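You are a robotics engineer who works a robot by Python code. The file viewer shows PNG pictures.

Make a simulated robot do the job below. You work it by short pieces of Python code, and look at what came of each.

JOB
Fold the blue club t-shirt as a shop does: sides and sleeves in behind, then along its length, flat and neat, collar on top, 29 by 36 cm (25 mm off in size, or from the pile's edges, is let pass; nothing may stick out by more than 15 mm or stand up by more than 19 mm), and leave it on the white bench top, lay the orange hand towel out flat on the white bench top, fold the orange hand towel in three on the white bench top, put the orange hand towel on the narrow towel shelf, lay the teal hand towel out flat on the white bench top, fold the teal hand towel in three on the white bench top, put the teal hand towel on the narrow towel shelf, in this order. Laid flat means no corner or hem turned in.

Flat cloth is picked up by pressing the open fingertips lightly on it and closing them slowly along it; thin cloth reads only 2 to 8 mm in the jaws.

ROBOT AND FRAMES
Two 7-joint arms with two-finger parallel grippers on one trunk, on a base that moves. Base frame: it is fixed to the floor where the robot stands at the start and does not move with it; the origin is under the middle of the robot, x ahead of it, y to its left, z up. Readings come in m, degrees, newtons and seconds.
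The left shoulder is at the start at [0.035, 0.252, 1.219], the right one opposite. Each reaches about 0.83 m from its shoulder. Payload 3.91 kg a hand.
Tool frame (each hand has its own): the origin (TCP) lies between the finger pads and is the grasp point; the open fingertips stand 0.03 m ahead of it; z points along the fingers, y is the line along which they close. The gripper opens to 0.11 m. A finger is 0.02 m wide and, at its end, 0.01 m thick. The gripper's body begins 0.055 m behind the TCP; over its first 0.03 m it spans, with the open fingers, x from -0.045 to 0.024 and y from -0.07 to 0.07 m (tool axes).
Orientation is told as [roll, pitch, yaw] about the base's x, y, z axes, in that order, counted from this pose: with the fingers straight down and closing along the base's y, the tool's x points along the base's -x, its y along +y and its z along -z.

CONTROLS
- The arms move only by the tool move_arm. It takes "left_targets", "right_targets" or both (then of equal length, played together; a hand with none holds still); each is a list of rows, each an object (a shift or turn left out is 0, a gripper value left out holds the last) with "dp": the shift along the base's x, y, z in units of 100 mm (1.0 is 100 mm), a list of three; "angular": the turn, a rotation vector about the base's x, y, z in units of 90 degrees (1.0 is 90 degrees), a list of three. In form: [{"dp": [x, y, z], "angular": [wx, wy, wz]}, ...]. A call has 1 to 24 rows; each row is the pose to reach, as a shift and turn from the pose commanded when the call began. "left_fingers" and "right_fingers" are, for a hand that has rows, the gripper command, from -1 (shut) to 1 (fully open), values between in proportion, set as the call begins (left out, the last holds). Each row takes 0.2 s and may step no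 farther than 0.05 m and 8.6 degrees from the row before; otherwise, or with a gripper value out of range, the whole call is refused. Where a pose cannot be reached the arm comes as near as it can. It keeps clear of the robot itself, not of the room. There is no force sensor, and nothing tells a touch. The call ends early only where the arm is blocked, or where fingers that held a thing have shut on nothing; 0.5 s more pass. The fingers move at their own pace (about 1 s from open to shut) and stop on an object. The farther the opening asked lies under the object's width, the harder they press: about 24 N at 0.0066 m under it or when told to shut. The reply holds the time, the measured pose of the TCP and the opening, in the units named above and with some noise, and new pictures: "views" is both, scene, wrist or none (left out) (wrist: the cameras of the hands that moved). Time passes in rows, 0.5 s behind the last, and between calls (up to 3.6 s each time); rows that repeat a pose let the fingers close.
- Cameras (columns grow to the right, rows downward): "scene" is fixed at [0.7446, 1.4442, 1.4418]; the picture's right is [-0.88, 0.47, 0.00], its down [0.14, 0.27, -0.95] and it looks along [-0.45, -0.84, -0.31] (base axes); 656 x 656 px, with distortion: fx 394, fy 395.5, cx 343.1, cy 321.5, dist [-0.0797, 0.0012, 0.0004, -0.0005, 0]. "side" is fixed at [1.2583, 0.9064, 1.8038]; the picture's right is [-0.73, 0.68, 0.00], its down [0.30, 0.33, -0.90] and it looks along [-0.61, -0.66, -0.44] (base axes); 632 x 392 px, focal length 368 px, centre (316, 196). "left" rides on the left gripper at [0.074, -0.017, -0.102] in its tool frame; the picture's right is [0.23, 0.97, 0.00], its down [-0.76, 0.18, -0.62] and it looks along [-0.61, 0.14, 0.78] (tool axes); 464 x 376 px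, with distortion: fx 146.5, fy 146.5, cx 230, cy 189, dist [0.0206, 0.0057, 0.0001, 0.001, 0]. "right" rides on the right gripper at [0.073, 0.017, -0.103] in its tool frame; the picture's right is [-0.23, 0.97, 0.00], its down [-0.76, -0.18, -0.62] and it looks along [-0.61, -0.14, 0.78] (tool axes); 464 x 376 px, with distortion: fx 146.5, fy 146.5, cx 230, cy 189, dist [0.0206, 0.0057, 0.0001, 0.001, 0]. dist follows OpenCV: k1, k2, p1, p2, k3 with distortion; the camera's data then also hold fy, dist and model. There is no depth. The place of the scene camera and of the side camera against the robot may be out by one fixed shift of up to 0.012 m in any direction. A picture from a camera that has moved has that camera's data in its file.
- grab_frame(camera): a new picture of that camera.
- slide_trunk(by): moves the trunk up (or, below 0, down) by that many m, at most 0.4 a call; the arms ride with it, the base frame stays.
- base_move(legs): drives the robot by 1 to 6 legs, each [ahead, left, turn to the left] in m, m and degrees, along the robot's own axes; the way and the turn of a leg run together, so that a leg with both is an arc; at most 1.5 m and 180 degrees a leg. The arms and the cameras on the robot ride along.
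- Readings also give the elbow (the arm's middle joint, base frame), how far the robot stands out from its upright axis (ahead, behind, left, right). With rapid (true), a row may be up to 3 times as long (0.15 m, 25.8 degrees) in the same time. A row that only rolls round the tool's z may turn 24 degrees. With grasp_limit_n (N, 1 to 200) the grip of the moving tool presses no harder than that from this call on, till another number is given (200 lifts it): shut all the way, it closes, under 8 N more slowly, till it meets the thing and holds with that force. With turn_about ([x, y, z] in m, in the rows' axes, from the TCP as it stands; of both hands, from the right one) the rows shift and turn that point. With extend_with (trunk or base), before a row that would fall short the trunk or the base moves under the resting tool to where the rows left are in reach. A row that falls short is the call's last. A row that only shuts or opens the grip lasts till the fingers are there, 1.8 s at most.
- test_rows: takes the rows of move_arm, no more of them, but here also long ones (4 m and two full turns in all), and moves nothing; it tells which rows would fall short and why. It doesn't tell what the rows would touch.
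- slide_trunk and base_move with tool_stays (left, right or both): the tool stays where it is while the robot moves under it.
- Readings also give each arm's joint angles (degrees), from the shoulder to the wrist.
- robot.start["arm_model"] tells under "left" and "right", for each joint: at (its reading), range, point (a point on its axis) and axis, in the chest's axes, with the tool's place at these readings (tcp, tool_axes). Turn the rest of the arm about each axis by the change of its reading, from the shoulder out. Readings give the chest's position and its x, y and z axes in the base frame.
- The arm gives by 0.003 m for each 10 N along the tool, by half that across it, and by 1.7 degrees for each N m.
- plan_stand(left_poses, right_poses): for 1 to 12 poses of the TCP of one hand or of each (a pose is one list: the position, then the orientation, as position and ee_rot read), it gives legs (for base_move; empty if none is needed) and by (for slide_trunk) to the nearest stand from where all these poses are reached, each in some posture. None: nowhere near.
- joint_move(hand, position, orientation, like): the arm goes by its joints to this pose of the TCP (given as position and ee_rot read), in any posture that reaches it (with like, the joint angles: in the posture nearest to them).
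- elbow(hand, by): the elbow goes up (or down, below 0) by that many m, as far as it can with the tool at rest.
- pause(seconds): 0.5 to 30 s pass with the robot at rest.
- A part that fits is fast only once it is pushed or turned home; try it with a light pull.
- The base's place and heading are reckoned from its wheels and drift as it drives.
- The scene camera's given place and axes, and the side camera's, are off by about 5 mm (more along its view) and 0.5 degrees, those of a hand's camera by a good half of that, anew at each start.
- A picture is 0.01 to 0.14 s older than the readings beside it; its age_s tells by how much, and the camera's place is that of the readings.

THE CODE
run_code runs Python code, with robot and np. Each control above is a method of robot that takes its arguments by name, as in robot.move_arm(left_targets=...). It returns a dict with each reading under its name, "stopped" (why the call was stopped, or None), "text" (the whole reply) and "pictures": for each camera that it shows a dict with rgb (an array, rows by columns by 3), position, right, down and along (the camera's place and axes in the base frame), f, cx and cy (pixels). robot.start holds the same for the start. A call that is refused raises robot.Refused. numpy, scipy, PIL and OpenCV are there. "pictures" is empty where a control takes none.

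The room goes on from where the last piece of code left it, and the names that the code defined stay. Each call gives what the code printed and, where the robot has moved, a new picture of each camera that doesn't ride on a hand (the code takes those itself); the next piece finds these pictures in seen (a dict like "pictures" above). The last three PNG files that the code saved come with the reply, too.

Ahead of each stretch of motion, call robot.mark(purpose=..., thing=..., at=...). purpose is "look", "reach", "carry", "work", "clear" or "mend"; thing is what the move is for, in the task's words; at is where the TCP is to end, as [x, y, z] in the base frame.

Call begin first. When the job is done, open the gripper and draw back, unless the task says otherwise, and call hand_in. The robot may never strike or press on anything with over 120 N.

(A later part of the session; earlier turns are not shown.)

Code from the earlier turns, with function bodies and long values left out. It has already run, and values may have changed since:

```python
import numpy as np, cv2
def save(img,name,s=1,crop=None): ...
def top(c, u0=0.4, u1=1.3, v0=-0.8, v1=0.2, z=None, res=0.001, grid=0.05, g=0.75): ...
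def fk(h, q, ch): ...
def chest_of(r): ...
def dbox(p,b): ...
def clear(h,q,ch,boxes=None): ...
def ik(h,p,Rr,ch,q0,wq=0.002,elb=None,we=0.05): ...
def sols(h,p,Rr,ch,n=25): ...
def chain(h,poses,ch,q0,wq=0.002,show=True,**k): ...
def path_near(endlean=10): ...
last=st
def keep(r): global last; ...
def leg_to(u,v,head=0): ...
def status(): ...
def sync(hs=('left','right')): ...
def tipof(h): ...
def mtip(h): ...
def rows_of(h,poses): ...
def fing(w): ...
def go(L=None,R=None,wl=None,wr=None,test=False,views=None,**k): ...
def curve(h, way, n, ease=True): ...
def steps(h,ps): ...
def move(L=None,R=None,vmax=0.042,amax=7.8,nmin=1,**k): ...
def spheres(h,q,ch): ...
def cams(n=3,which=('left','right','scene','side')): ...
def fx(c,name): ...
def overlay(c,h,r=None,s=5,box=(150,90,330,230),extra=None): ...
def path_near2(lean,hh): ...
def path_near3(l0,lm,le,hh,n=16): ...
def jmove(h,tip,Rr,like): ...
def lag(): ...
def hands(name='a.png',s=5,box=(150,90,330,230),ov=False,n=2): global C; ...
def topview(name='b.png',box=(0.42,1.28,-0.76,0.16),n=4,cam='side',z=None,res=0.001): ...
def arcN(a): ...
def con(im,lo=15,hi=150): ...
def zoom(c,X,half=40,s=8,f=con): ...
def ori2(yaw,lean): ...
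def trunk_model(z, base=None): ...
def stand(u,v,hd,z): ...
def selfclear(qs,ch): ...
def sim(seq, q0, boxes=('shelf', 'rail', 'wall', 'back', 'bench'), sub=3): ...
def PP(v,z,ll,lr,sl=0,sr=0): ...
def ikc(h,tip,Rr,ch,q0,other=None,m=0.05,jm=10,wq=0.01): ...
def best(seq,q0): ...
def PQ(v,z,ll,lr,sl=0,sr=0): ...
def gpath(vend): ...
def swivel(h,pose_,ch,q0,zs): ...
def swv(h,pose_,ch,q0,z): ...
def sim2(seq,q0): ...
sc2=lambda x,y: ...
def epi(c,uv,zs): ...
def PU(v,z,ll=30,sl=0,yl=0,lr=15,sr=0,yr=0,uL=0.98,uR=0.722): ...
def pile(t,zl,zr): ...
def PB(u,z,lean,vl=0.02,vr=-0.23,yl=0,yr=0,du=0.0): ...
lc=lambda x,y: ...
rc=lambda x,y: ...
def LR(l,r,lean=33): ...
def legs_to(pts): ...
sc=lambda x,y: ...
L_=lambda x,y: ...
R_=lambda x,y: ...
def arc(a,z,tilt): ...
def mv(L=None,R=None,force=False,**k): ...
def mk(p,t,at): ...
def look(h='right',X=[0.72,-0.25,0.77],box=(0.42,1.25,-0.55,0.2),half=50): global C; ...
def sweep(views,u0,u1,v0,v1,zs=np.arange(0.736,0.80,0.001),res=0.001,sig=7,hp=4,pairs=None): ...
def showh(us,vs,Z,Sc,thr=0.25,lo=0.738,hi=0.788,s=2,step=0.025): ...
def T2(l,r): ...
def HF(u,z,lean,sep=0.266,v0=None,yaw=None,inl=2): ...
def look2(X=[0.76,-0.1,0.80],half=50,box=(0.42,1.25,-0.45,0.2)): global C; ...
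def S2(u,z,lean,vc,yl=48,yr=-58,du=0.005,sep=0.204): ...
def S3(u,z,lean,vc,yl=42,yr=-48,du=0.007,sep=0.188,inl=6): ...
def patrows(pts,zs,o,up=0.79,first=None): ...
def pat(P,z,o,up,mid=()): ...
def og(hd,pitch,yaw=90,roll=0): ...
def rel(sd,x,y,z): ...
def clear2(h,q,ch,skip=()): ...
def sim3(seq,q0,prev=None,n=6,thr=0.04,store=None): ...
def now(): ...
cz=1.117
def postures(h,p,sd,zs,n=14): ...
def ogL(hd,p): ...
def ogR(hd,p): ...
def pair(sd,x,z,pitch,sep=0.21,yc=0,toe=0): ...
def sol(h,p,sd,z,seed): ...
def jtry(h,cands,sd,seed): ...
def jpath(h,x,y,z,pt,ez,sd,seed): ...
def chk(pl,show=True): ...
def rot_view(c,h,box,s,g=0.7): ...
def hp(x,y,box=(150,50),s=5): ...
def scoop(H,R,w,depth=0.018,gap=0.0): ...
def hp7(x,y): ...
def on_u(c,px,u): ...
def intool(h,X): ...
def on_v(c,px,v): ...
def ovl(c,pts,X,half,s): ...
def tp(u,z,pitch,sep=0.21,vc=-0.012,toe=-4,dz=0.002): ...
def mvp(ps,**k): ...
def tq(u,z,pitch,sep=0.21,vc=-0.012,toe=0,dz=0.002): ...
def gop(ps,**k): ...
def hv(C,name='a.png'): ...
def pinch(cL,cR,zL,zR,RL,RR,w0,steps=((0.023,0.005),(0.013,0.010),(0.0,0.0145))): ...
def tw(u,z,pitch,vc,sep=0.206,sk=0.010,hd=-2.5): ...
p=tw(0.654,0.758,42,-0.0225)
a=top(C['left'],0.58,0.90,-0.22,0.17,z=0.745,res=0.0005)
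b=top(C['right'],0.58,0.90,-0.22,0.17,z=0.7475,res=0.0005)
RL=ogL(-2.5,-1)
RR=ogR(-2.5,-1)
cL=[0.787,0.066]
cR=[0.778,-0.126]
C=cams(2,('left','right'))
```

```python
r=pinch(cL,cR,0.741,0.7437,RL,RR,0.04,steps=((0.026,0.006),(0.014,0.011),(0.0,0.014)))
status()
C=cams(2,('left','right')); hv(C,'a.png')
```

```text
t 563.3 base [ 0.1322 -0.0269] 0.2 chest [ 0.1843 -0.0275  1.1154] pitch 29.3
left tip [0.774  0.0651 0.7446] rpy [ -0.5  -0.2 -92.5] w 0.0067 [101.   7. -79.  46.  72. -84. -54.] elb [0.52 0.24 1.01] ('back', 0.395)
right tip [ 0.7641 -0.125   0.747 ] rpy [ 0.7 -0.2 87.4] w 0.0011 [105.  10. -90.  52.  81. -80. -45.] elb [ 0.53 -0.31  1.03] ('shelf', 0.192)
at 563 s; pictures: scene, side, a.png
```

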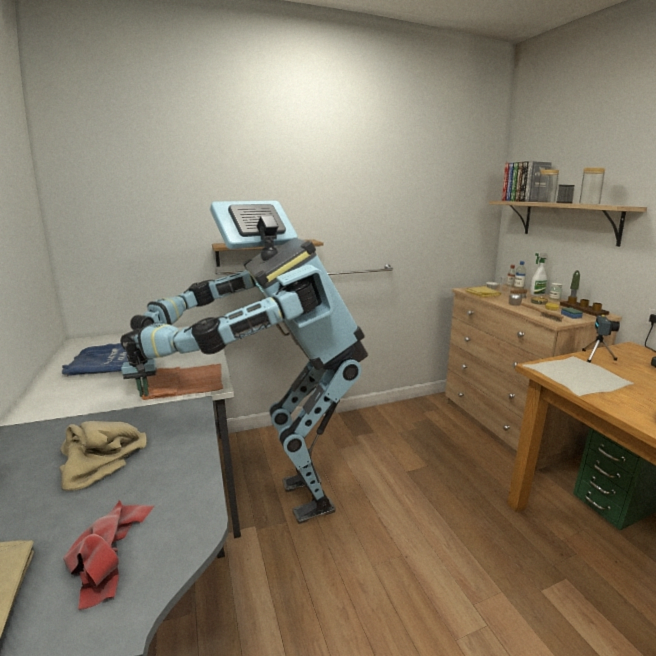

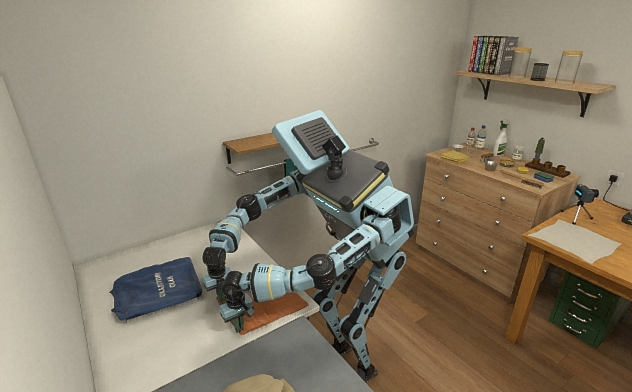

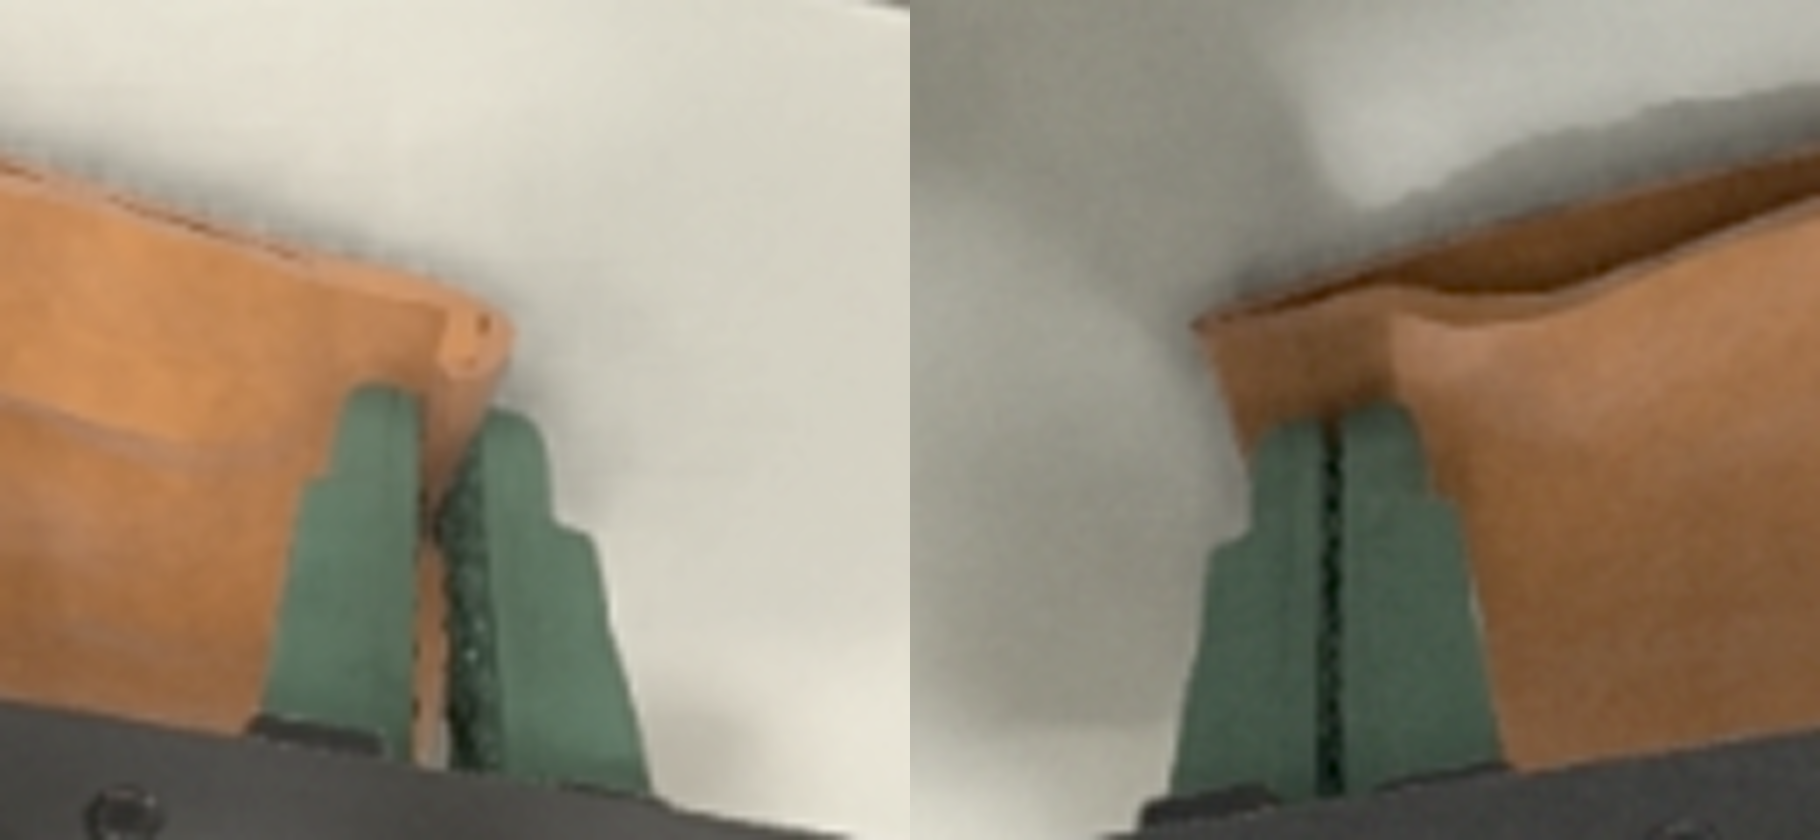

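```python
for p in (-7,-9,-11):
    RR2=ogR(-2.5,p)
    chk({'right':[([0.768,-0.126,0.76],ogR(-2.5,p/2)),([0.777,-0.126,0.76],RR2),([0.777,-0.126,0.742],RR2)]})
a=top(C['right'],0.68,0.84,-0.20,-0.05,z=0.746,res=0.00025,grid=0.02)
save(a,'a.png')
```

```text
rows 3 ok True err 0.0 {'right': ([107, 8, 89, 46, 86, 86, 61], [105, -2, -88, 25, 85, -84, -61])} {}
rows 3 ok True err 0.0013 {'right': ([107, 9, 88, 44, 86, 88, 68], [105, -9, -79, 11, 78, -86, -68])} {'rchest': 0.029}
rows 3 ok False err 0.0051 {'right': ([107, 9, 88, 41, 85, 90, 70], [103, -9, -54, 11, 53, -89, -70])} {'rchest': 0.028}
at 563 s; pictures: a.png
```

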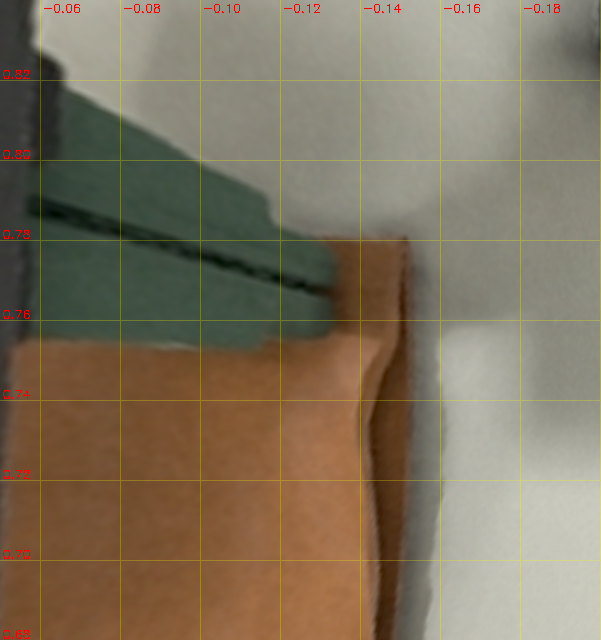

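```python
mk('mend','orange hand towel',[0.766,-0.126,0.772])
vR=-0.126
r=go(R=[([0.766,vR,0.757],ogR(-2.5,-3))])
r=mv(R=[([0.774,vR,0.758],ogR(-2.5,-8))],wr=0.034,vmax=0.006)
r=mv(R=[([0.774,vR,0.7413],ogR(-2.5,-8))],vmax=0.01)
status()
C=cams(2,('left','right')); hv(C,'a.png')
```

```text
rows 2 ok True err 0.0 {'right': ([107, 5, 88, 40, 86, 87, 59], [107, 0, -87, 29, 86, -87, -59])} {}
rows 2 ok True err 0.0 {'right': ([106, 2, 88, 27, 86, 86, 61], [105, -2, -88, 24, 85, -85, -61])} {}
t 566.3 base [ 0.1322 -0.0269] 0.1 chest [ 0.1842 -0.0275  1.1155] pitch 29.3
left tip [0.7737 0.0653 0.7446] rpy [ -0.5  -0.2 -92.5] w 0.0067 [101.   7. -79.  46.  72. -84. -54.] elb [0.52 0.24 1.01] ('back', 0.395)
right tip [ 0.7743 -0.126   0.7442] rpy [ 7.8 -0.2 87.4] w 0.034 [105.  -2. -87.  25.  85. -85. -61.] elb [ 0.52 -0.24  1.03] ('shelf', 0.192)
at 566 s; pictures: scene, side, a.png
```

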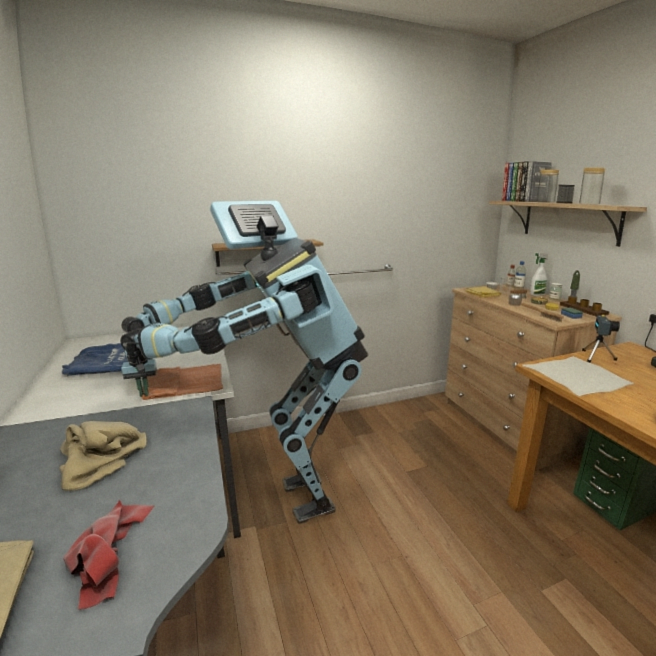

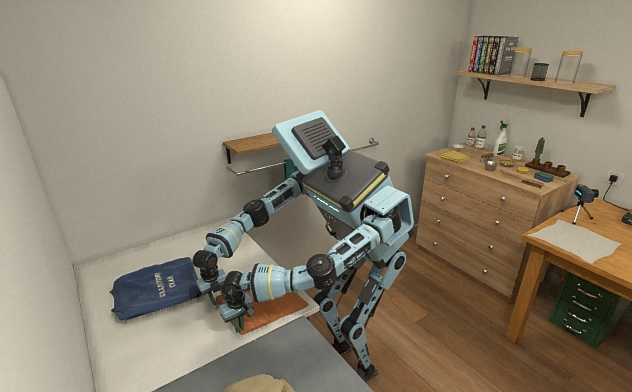

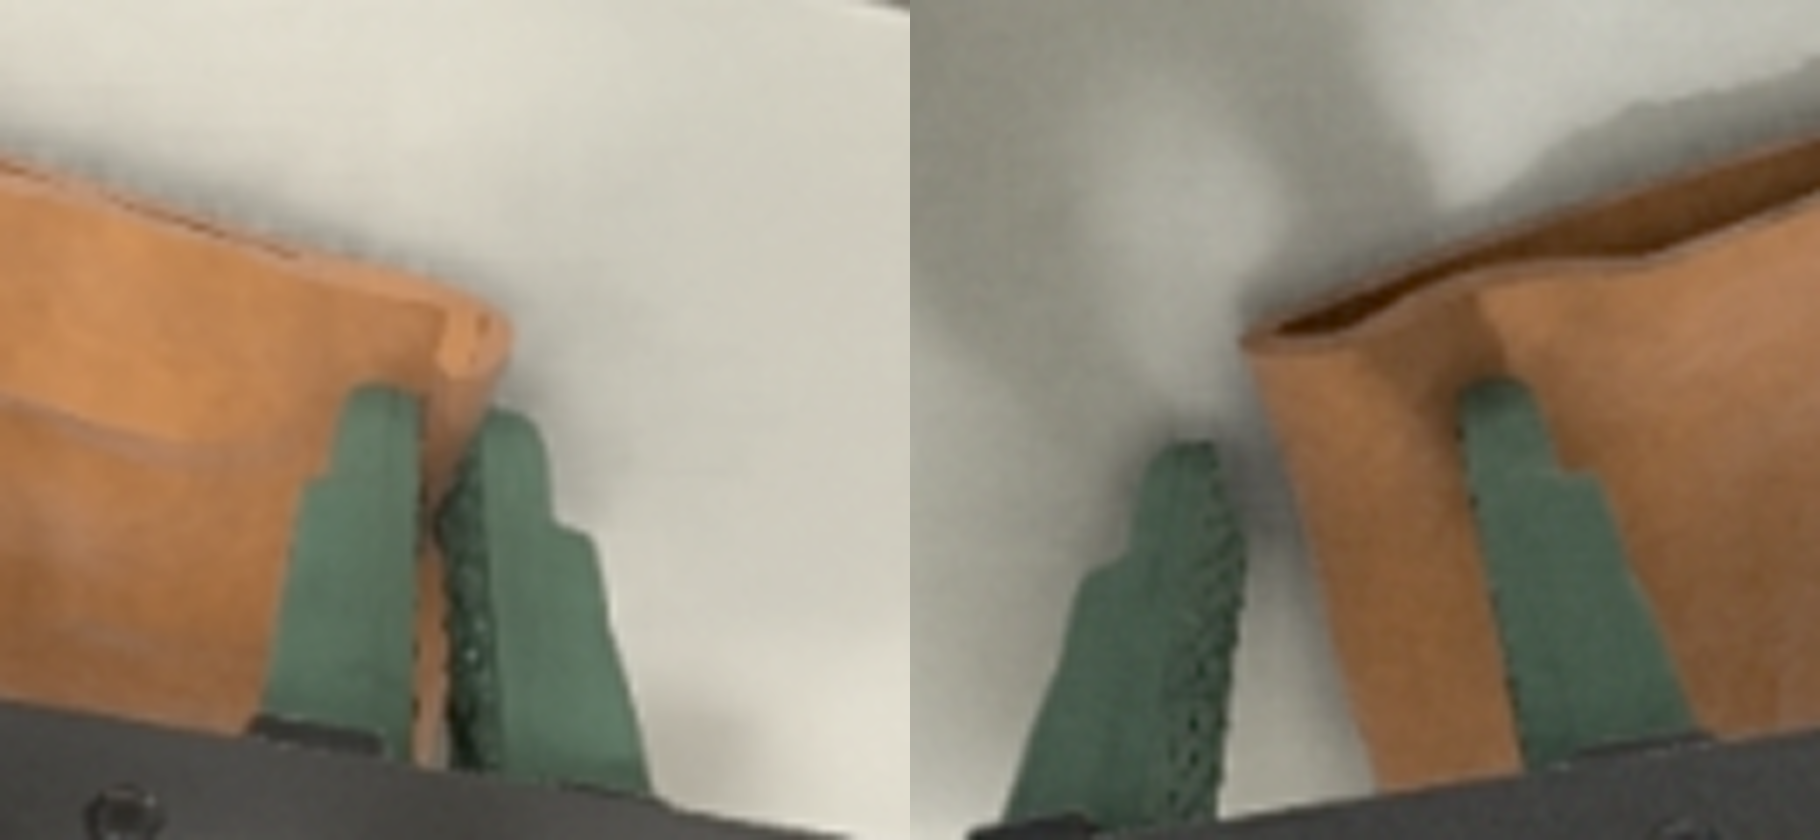

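```python
for w,u,z,p,n in((0.024,0.7695,0.7417,-9.3,1),(0.014,0.765,0.7425,-9.5,1),(0.0,0.762,0.7432,-9.5,2)):
    r=go(R=[([u,vR,z],ogR(-2.5,p))]*n,wr=w)
status()
C=cams(2,('left','right')); hv(C,'a.png')
```

```text
t 568.5 base [ 0.1322 -0.0269] 0.2 chest [ 0.1844 -0.0274  1.1154] pitch 29.3
left tip [0.7737 0.0652 0.7445] rpy [ -0.6  -0.2 -92.5] w 0.0067 [101.   7. -79.  47.  72. -84. -54.] elb [0.52 0.24 1.01] ('back', 0.395)
right tip [ 0.7631 -0.1252  0.7464] rpy [ 9.6 -0.3 87.5] w 0.0063 [105.   1. -87.  31.  85. -87. -58.] elb [ 0.53 -0.25  1.02] ('shelf', 0.192)
at 568 s; pictures: scene, side, a.png
```

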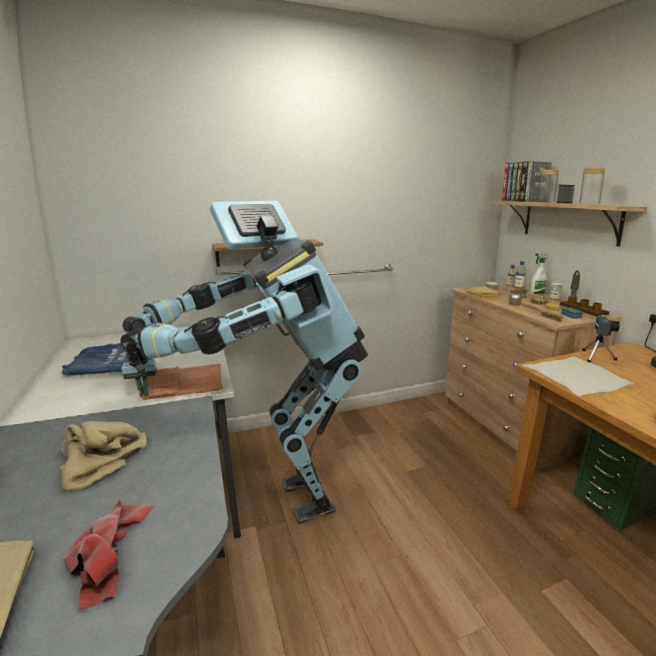

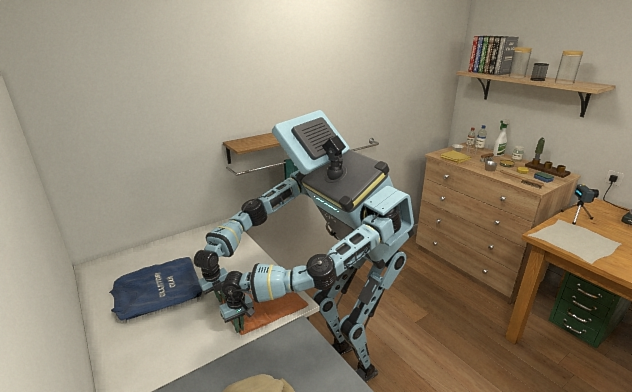

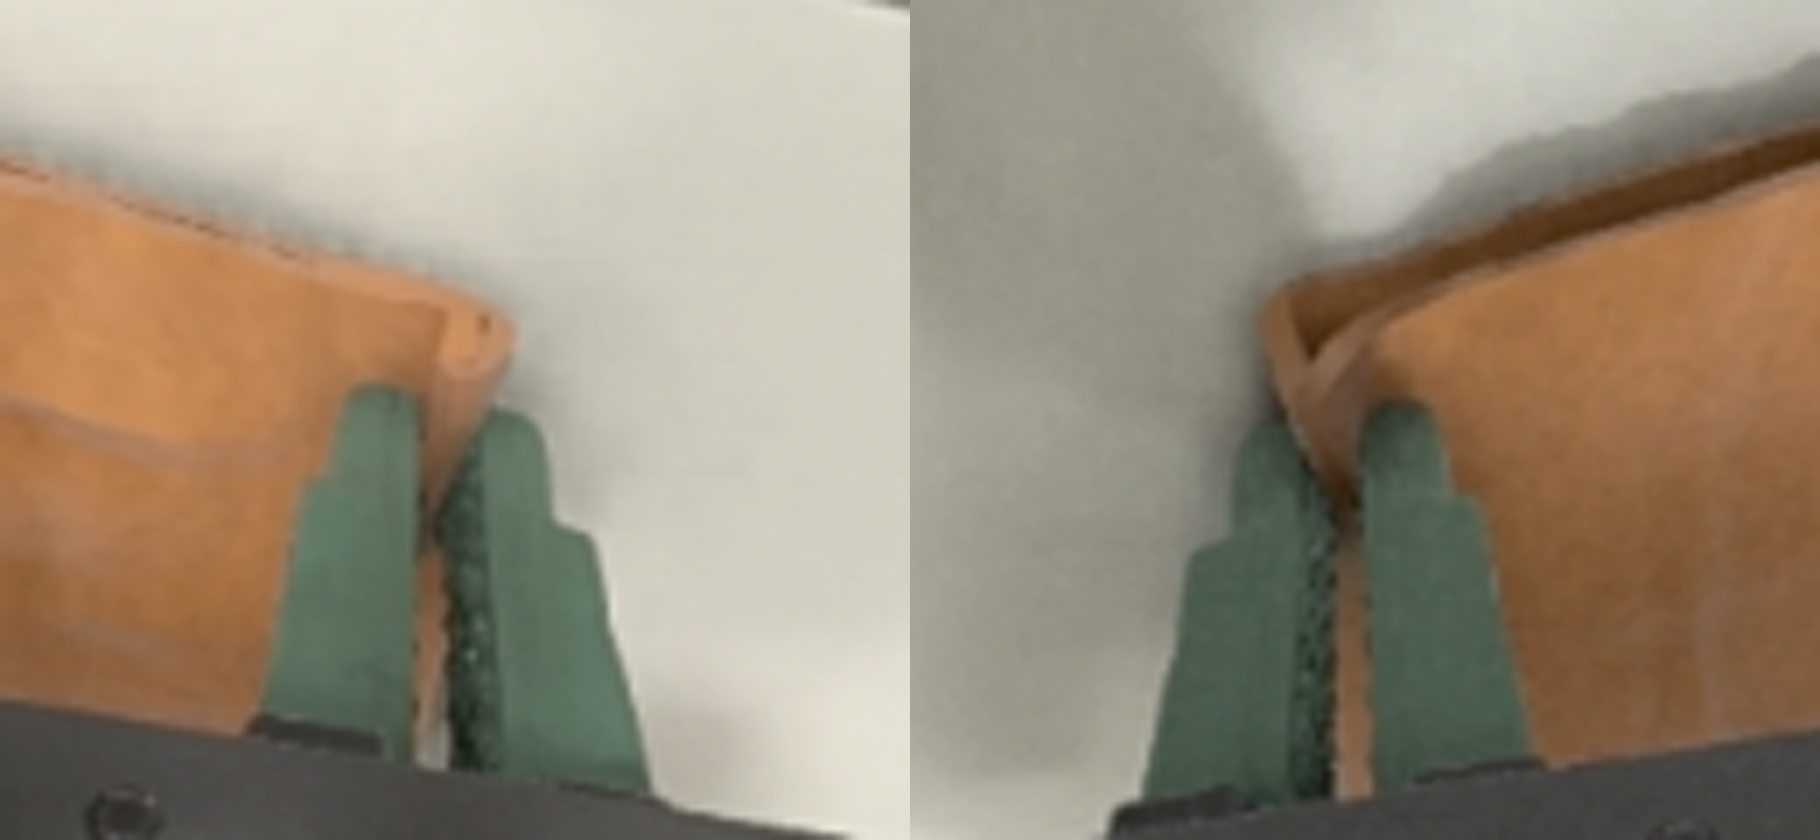

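```python
q0,pv=now(); S0=pv[0]
def t2(u,z,pitch,vc,sep=0.191,sk=0.010,hd=-2.5): return tw(u,z,pitch,vc,sep,sk,hd)
for ub in (0.01,-0.02):
    print('-----',ub)
    B=(ub,-0.02,0,cz)
    u1=0.70; 
    seq=[(S0,)+t2(0.755,0.78,3,-0.029),(S0,)+t2(u1,0.845,18,-0.027),(B,None,None),
         (B,)+t2(0.525,0.80,42,-0.018),(B,)+t2(0.497,0.764,50,-0.016),(B,)+t2(0.475,0.79,48,-0.016),
         (B,)+t2(0.555,0.755,30,-0.016),(B,)+t2(0.488,0.755,35,-0.016),(B,)+t2(0.45,0.79,50,-0.016),(B,)+t2(0.39,0.765,72,-0.016),(B,)+t2(0.385,0.74,78,-0.016),(B,)+t2(0.447,0.742,78,-0.016),(B,)+t2(0.52,0.90,78,-0.016),(B,)+t2(0.66,1.20,80,-0.016)]
    sim3(seq,q0,pv)
```

```text
----- 0.01
(0.132, -0.027, 0.2, 1.115) [0.76 0.07 0.78] [ 0.75 -0.12  0.78]  {}
       l [102  13 -79  61  70 -86 -46] j6 84-86 j4<60 [0.52 0.27 1.02] r [107  16 -88  66  78 -82 -37] j6 82-86 j4<65 [ 0.52 -0.34  1.04]
(0.132, -0.027, 0.2, 1.115) [0.7  0.07 0.84] [ 0.7  -0.12  0.85]  {}
       l [103  26 -79  97  60 -89 -24] j6 86-88 j4<97 [0.5  0.35 1.03] r [111  27 -89 100  66 -84 -14] j6 81-84 j4<99 [ 0.51 -0.4   1.07]
(0.01, -0.02, 0.0, 1.117) [0.58 0.07 0.85] [ 0.57 -0.12  0.85]  {}
       l [103  26 -79  97  60 -89 -24] j6 88-88 j4<97 [0.38 0.35 1.03] r [111  27 -89 100  66 -84 -14] j6 84-84 j4<99 [ 0.38 -0.4   1.07]
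(0.01, -0.02, 0.0, 1.117) [0.53 0.08 0.8 ] [ 0.52 -0.11  0.8 ]  {}
       l [ 93  33 -89 121  23 -86  -3] j6 85-87 j4<120 [0.34 0.39 0.98] r [ 103   30 -101  121   27  -88   11] j6 83-88 j4<121 [ 0.37 -0.41  1.02]
(0.01, -0.02, 0.0, 1.117) [0.5  0.08 0.76] [ 0.49 -0.11  0.77]  {}
       l [ 86  34 -96 123   4 -87   4] j6 86-86 j4<123 [0.32 0.39 0.95] r [  97   28 -108  123   10  -93   18] j6 89-93 j4<122 [ 0.36 -0.4   0.99]
(0.01, -0.02, 0.0, 1.117) [0.48 0.08 0.79] [ 0.47 -0.11  0.79]  {}
       l [ 88  34 -95 129   8 -93   3] j6 87-92 j4<129 [0.33 0.39 0.96] r [  98   28 -106  129   15  -98   18] j6 93-98 j4<128 [ 0.36 -0.4   0.99]
(0.01, -0.02, 0.0, 1.117) [0.56 0.08 0.76] [ 0.55 -0.11  0.76]  {}
       l [ 92  30 -87 106  36 -79 -13] j6 78-89 j4<126 [0.35 0.37 0.98] r [101  28 -98 107  40 -78   0] j6 78-94 j4<126 [ 0.37 -0.4   1.01]
(0.01, -0.02, 0.0, 1.117) [0.49 0.08 0.76] [ 0.48 -0.11  0.76]  {}
       l [ 88  33 -91 121  25 -86  -3] j6 79-86 j4<120 [0.33 0.39 0.96] r [  98   29 -102  121   29  -88   12] j6 79-87 j4<121 [ 0.36 -0.41  1.  ]
(0.01, -0.02, 0.0, 1.117) [0.46 0.08 0.79] [ 0.44 -0.11  0.79]  {}
       l [ 86  34 -97 133   3 -97   5] j6 87-96 j4<133 [0.32 0.39 0.95] r [  97   27 -108  132   10 -103   20] j6 90-103 j4<132 [ 0.36 -0.4   0.98]
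(0.01, -0.02, 0.0, 1.117) [0.4  0.08 0.76] [ 0.38 -0.11  0.77]  {}
       l [  76   30 -116  129  -38 -107   13] j6 98-107 j4<133 [0.29 0.37 0.89] r [  71   26 -112  128  -40 -113   10] j6 106-112 j4<132 [ 0.28 -0.39  0.87]
(0.01, -0.02, 0.0, 1.117) [0.39 0.08 0.74] [ 0.38 -0.11  0.74]  {}
       l [  73   28 -120  122  -47 -107   17] j6 107-107 j4<128 [0.28 0.36 0.88] r [  69   24 -116  120  -47 -113   14] j6 112-112 j4<126 [ 0.27 -0.38  0.86]
(0.01, -0.02, 0.0, 1.117) [0.45 0.08 0.74] [ 0.44 -0.11  0.74]  {}
       l [  78   29 -116  117  -40  -99   19] j6 98-105 j4<120 [0.3  0.37 0.9 ] r [  73   26 -112  116  -40 -104   16] j6 104-111 j4<119 [ 0.29 -0.39  0.88]
(0.01, -0.02, 0.0, 1.117) [0.52 0.08 0.9 ] [ 0.52 -0.11  0.9 ]  {}
       l [  95   34 -101  132  -18  -97    6] j6 97-98 j4<131 [0.34 0.39 0.99] r [  89   29  -96  131  -21 -105    2] j6 104-105 j4<130 [ 0.34 -0.41  0.96]
(0.01, -0.02, 0.0, 1.117) [0.66 0.08 1.2 ] [ 0.66 -0.11  1.2 ]  {'lhead': 0.021, 'rhead': 0.015}
       l [125  30 -75 109  25 -82 -17] j6 82-95 j4<132 [0.38 0.38 1.15] r [119  24 -67 109  18 -93 -22] j6 92-104 j4<131 [ 0.39 -0.38  1.12]
----- -0.02
(0.132, -0.027, 0.2, 1.115) [0.76 0.07 0.78] [ 0.75 -0.12  0.78]  {}
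       l [102  13 -79  61  70 -86 -46] j6 84-86 j4<60 [0.52 0.27 1.02] r [107  16 -88  66  78 -82 -37] j6 82-86 j4<65 [ 0.52 -0.34  1.04]
(0.132, -0.027, 0.2, 1.115) [0.7  0.07 0.84] [ 0.7  -0.12  0.85]  {}
       l [103  26 -79  97  60 -89 -24] j6 86-88 j4<97 [0.5  0.35 1.03] r [111  27 -89 100  66 -84 -14] j6 81-84 j4<99 [ 0.51 -0.4   1.07]
(-0.02, -0.02, 0.0, 1.117) [0.55 0.07 0.85] [ 0.54 -0.12  0.85]  {}
       l [103  26 -79  97  60 -89 -24] j6 88-88 j4<97 [0.35 0.35 1.03] r [111  27 -89 100  66 -84 -14] j6 84-84 j4<99 [ 0.35 -0.4   1.07]
(-0.02, -0.02, 0.0, 1.117) [0.53 0.08 0.8 ] [ 0.52 -0.11  0.8 ]  {}
       l [ 94  32 -88 115  24 -82  -6] j6 82-86 j4<115 [0.32 0.38 0.98] r [ 104   29 -100  116   29  -84    7] j6 82-84 j4<115 [ 0.34 -0.41  1.02]
(-0.02, -0.02, 0.0, 1.117) [0.5  0.08 0.76] [ 0.49 -0.11  0.77]  {}
       l [ 87  33 -94 118   6 -83   1] j6 82-82 j4<118 [0.3  0.39 0.95] r [  98   28 -106  118   12  -89   16] j6 84-88 j4<118 [ 0.33 -0.4   0.99]
(-0.02, -0.02, 0.0, 1.117) [0.48 0.08 0.79] [ 0.47 -0.11  0.79]  {}
       l [ 89  34 -92 125  11 -88   0] j6 83-88 j4<124 [0.3  0.39 0.96] r [  99   29 -104  124   16  -93   15] j6 89-93 j4<124 [ 0.33 -0.41  1.  ]
(-0.02, -0.02, 0.0, 1.117) [0.56 0.08 0.76] [ 0.55 -0.11  0.76]  {}
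       l [ 93  29 -86 100  38 -76 -17] j6 75-85 j4<121 [0.33 0.36 0.98] r [102  26 -97 101  42 -75  -4] j6 75-89 j4<121 [ 0.34 -0.39  1.01]
(-0.02, -0.02, 0.0, 1.117) [0.49 0.08 0.76] [ 0.48 -0.11  0.76]  {}
       l [ 89  33 -89 116  27 -83  -6] j6 76-82 j4<115 [0.31 0.39 0.96] r [  99   29 -100  116   31  -84    8] j6 76-83 j4<115 [ 0.33 -0.41  1.  ]
(-0.02, -0.02, 0.0, 1.117) [0.46 0.08 0.79] [ 0.44 -0.11  0.79]  {}
       l [ 87  34 -94 129   5 -92   2] j6 84-92 j4<128 [0.29 0.39 0.95] r [  98   28 -106  128   12  -98   18] j6 86-98 j4<128 [ 0.33 -0.4   0.99]
(-0.02, -0.02, 0.0, 1.117) [0.4  0.08 0.76] [ 0.38 -0.11  0.77]  {}
       l [  76   31 -112  127  -36 -102   12] j6 93-101 j4<130 [0.26 0.38 0.9 ] r [  81   24 -117  126  -30 -113   18] j6 101-112 j4<129 [ 0.29 -0.38  0.9 ]
(-0.02, -0.02, 0.0, 1.117) [0.39 0.08 0.74] [ 0.38 -0.11  0.74]  {}
       l [  73   29 -116  120  -45 -102   17] j6 101-101 j4<125 [0.25 0.37 0.88] r [  77   22 -121  118  -38 -113   21] j6 112-112 j4<124 [ 0.27 -0.37  0.89]
(-0.02, -0.02, 0.0, 1.117) [0.45 0.08 0.74] [ 0.44 -0.11  0.74]  {}
       l [  78   30 -112  114  -38  -93   19] j6 93-100 j4<118 [0.27 0.37 0.9 ] r [  81   24 -117  113  -33 -104   22] j6 103-111 j4<117 [ 0.29 -0.38  0.91]
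(-0.02, -0.02, 0.0, 1.117) [0.52 0.08 0.9 ] [ 0.52 -0.11  0.9 ]  {}
       l [ 95  34 -98 127 -17 -92   5] j6 91-93 j4<126 [0.31 0.39 0.99] r [  98   29 -102  126  -14 -102    9] j6 101-103 j4<126 [ 0.33 -0.41  1.  ]
(-0.02, -0.02, 0.0, 1.117) [0.66 0.08 1.2 ] [ 0.66 -0.11  1.2 ]  {'rhead': 0.035}
       l [125  29 -75 103  24 -77 -19] j6 77-90 j4<127 [0.35 0.37 1.15] r [126  25 -77 103  23 -85 -16] j6 84-99 j4<126 [ 0.36 -0.39  1.16]
at 568 s; pictures: none, as the robot has not moved
```

```python
mk('work','orange hand towel',[0.48,-0.016,0.785])
r=mvp([t2(0.765,0.757,-1,-0.030),t2(0.748,0.795,5,-0.029),t2(0.72,0.832,12,-0.027),t2(0.685,0.858,20,-0.025)],vmax=0.025)
status()
C=cams(2); hv(C,'a.png')
save(np.hstack([zoom(C['scene'],[0.66,-0.03,0.78],60,6),zoom(C['side'],[0.66,-0.03,0.78],60,6)]),'c.png')
```

```text
rows 10 ok True err 0.0 {'left': ([104, 29, 79, 104, 72, 91, 53], [104, 29, -78, 104, 59, -91, -20]), 'right': ([113, 28, 89, 105, 84, 86, 53], [113, 28, -89, 105, 64, -86, -10])} {}
t 570.9 base [ 0.1322 -0.0269] 0.1 chest [ 0.1852 -0.0279  1.1152] pitch 29.4
left tip [0.6897 0.0712 0.8582] rpy [ 20.    0.  -92.5] w 0.0041 [106.  29. -80. 104.  60. -89. -20.] elb [0.5  0.36 1.04] ('back', 0.519)
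right tip [ 0.6809 -0.1212  0.8596] rpy [-19.9   0.1  87.5] w 0.0059 [115.  28. -91. 105.  66. -85.  -9.] elb [ 0.51 -0.41  1.08] ('shelf', 0.1)
crop 116 311 6
crop 194 234 6
at 571 s; pictures: scene, side, a.png, c.png
```

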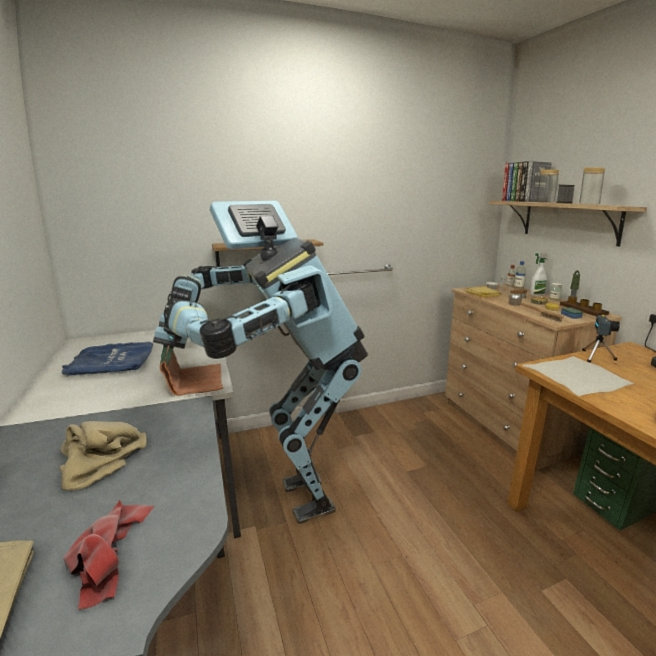

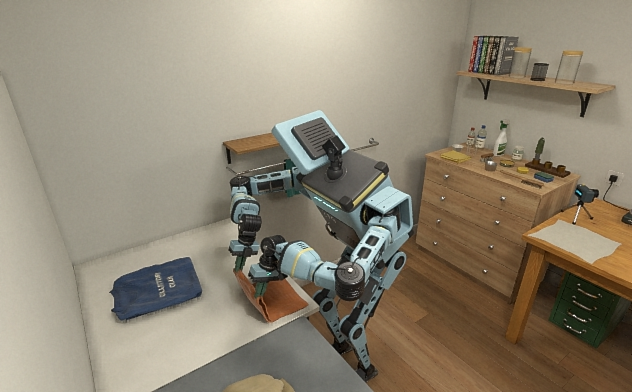

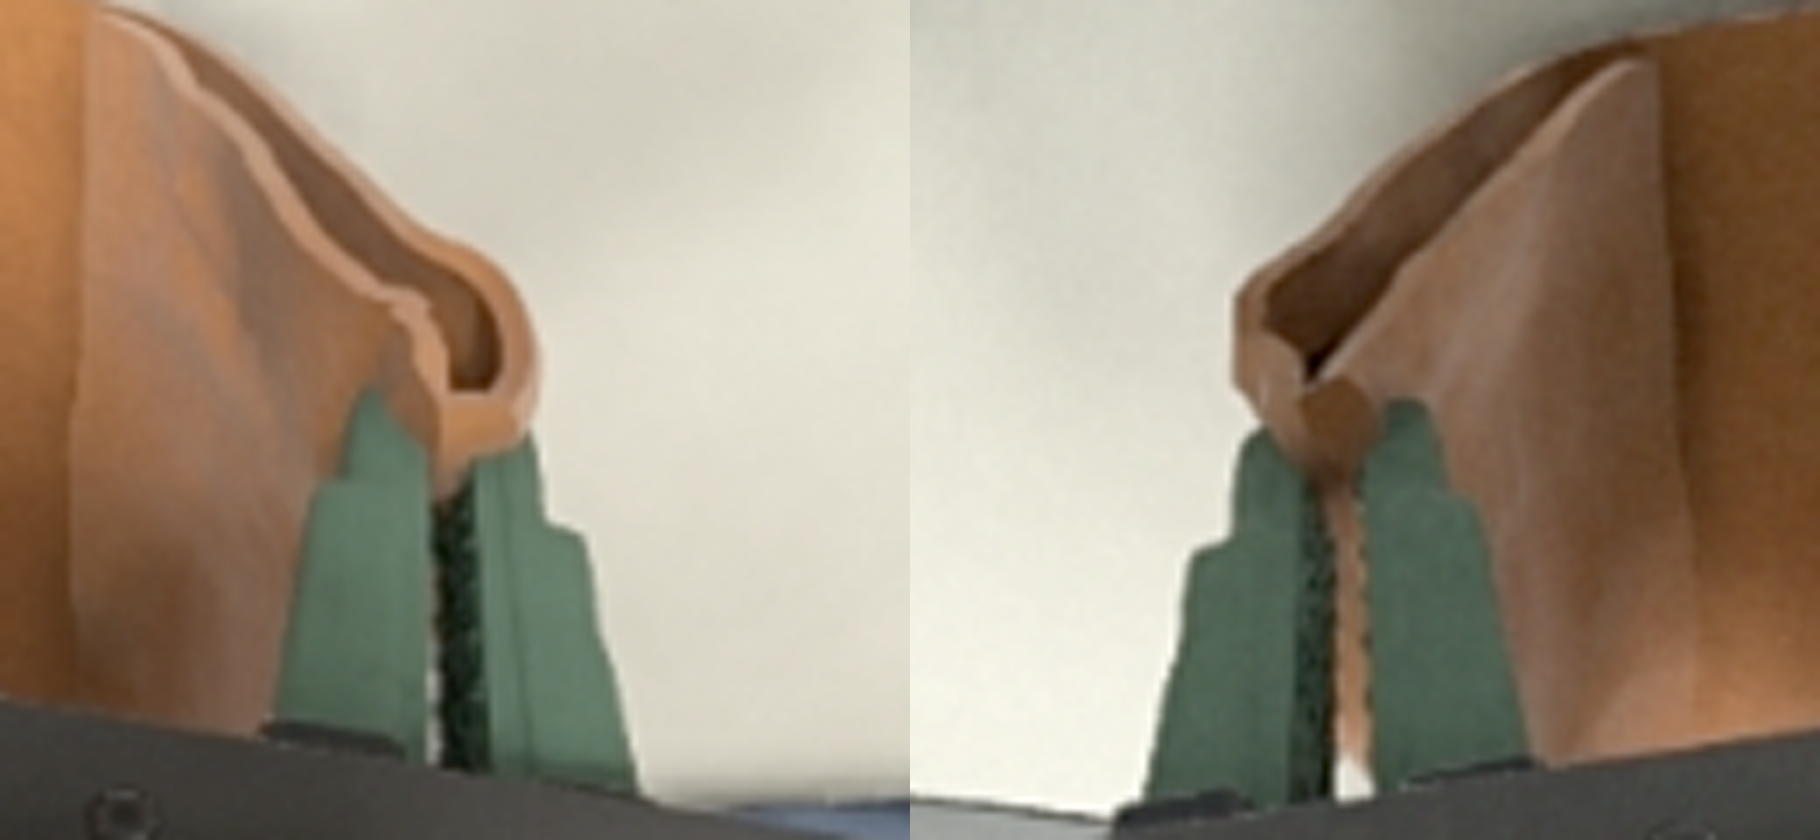

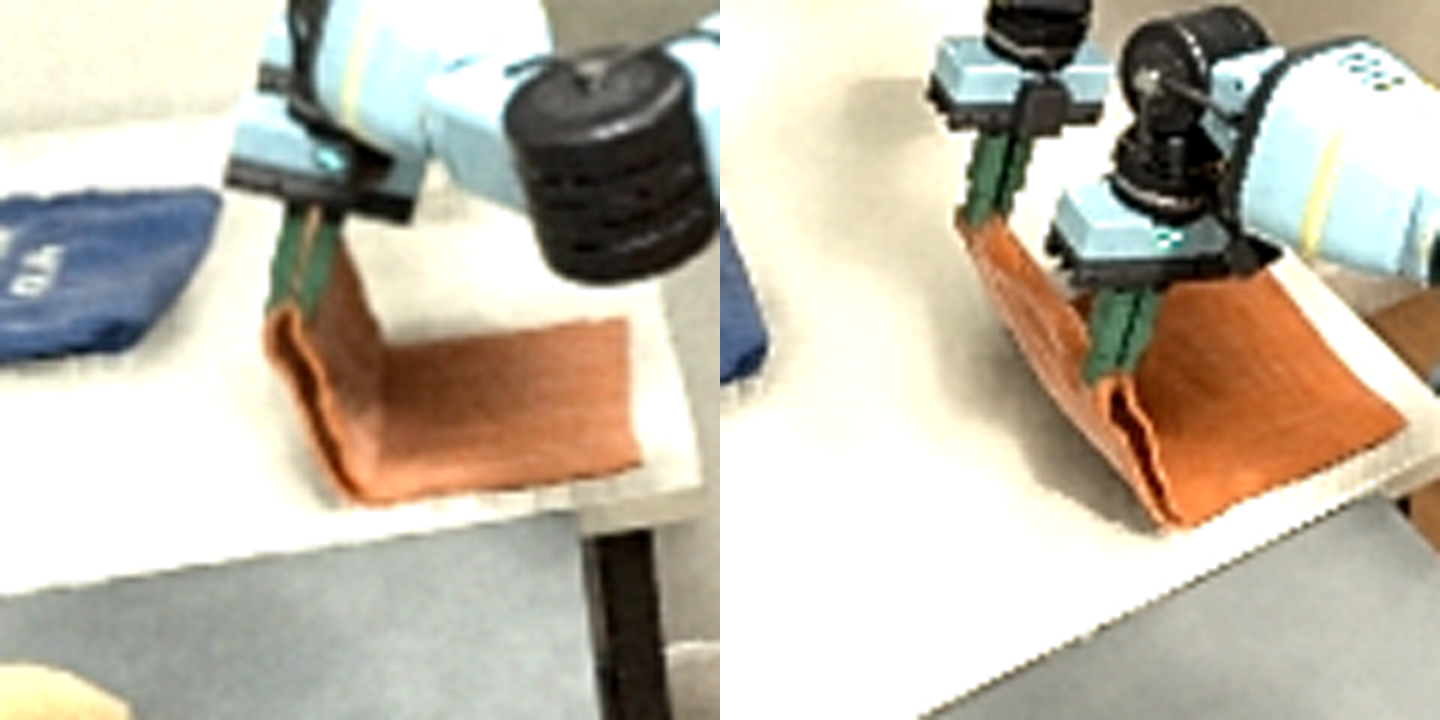

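```python
r=keep(robot.base_move(legs=legs_to([(0.035,-0.023,0)]))); print(r['stopped']); sync(); status()
if not r['stopped'] and min(last['left_grip_width'],last['right_grip_width'])>0.002:
    r=mvp([t2(0.548,0.832,33,-0.019),t2(0.518,0.797,43,-0.017),t2(0.505,0.775,48,-0.016)],vmax=0.022)
    status()
C=cams(3); hv(C,'b.png')
a=top(C['left'],0.42,0.72,-0.22,0.17,z=0.741,res=0.0006)
b=top(C['right'],0.42,0.72,-0.22,0.17,z=0.7435,res=0.0006)
c=top(C['side'],0.42,0.72,-0.22,0.17,z=0.745,res=0.0006)
save(np.hstack([a,b,c]),'a.png')
save(np.hstack([zoom(C['scene'],[0.56,-0.03,0.76],50,7),zoom(C['side'],[0.56,-0.03,0.76],50,7)]),'c.png')
```

```text
None
t 572.5 base [ 0.0333 -0.0272] -0.1 chest [ 0.0872 -0.0237  1.1153] pitch 29.3
left tip [0.5923 0.075  0.8586] rpy [ 20.    0.  -92.5] w 0.0041 [106.  29. -80. 104.  60. -89. -20.] elb [0.4  0.36 1.04] ('shelf', 0.578)
right tip [ 0.5832 -0.1169  0.86  ] rpy [-19.8   0.1  87.5] w 0.0059 [115.  28. -91. 105.  66. -85.  -9.] elb [ 0.41 -0.41  1.08] ('shelf', 0.097)
rows 8 ok True err 0.0 {'left': ([105, 35, 98, 128, 57, 90, 17], [90, 35, -98, 128, 8, -90, 5]), 'right': ([114, 30, 110, 127, 62, 96, 22], [102, 26, -110, 127, 15, -96, 22])} {}
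t 575.6 base [ 0.033  -0.0272] -0.1 chest [ 0.0875 -0.0236  1.1154] pitch 29.3
left tip [0.5094 0.0792 0.7751] rpy [ 47.9  -0.2 -92.6] w 0.0041 [ 90.  35. -98. 128.   8. -90.   6.] elb [0.36 0.39 0.96] ('shelf', 0.623)
right tip [ 0.4994 -0.1113  0.7769] rpy [-48.   -0.   87.5] w 0.0059 [ 102.   26. -111.  127.   15.  -96.   22.] elb [ 0.4 -0.4  1. ] ('rail', 0.142)
crop 152 322 7
crop 226 239 7
at 576 s; pictures: scene, side, b.png, a.png, c.png
```

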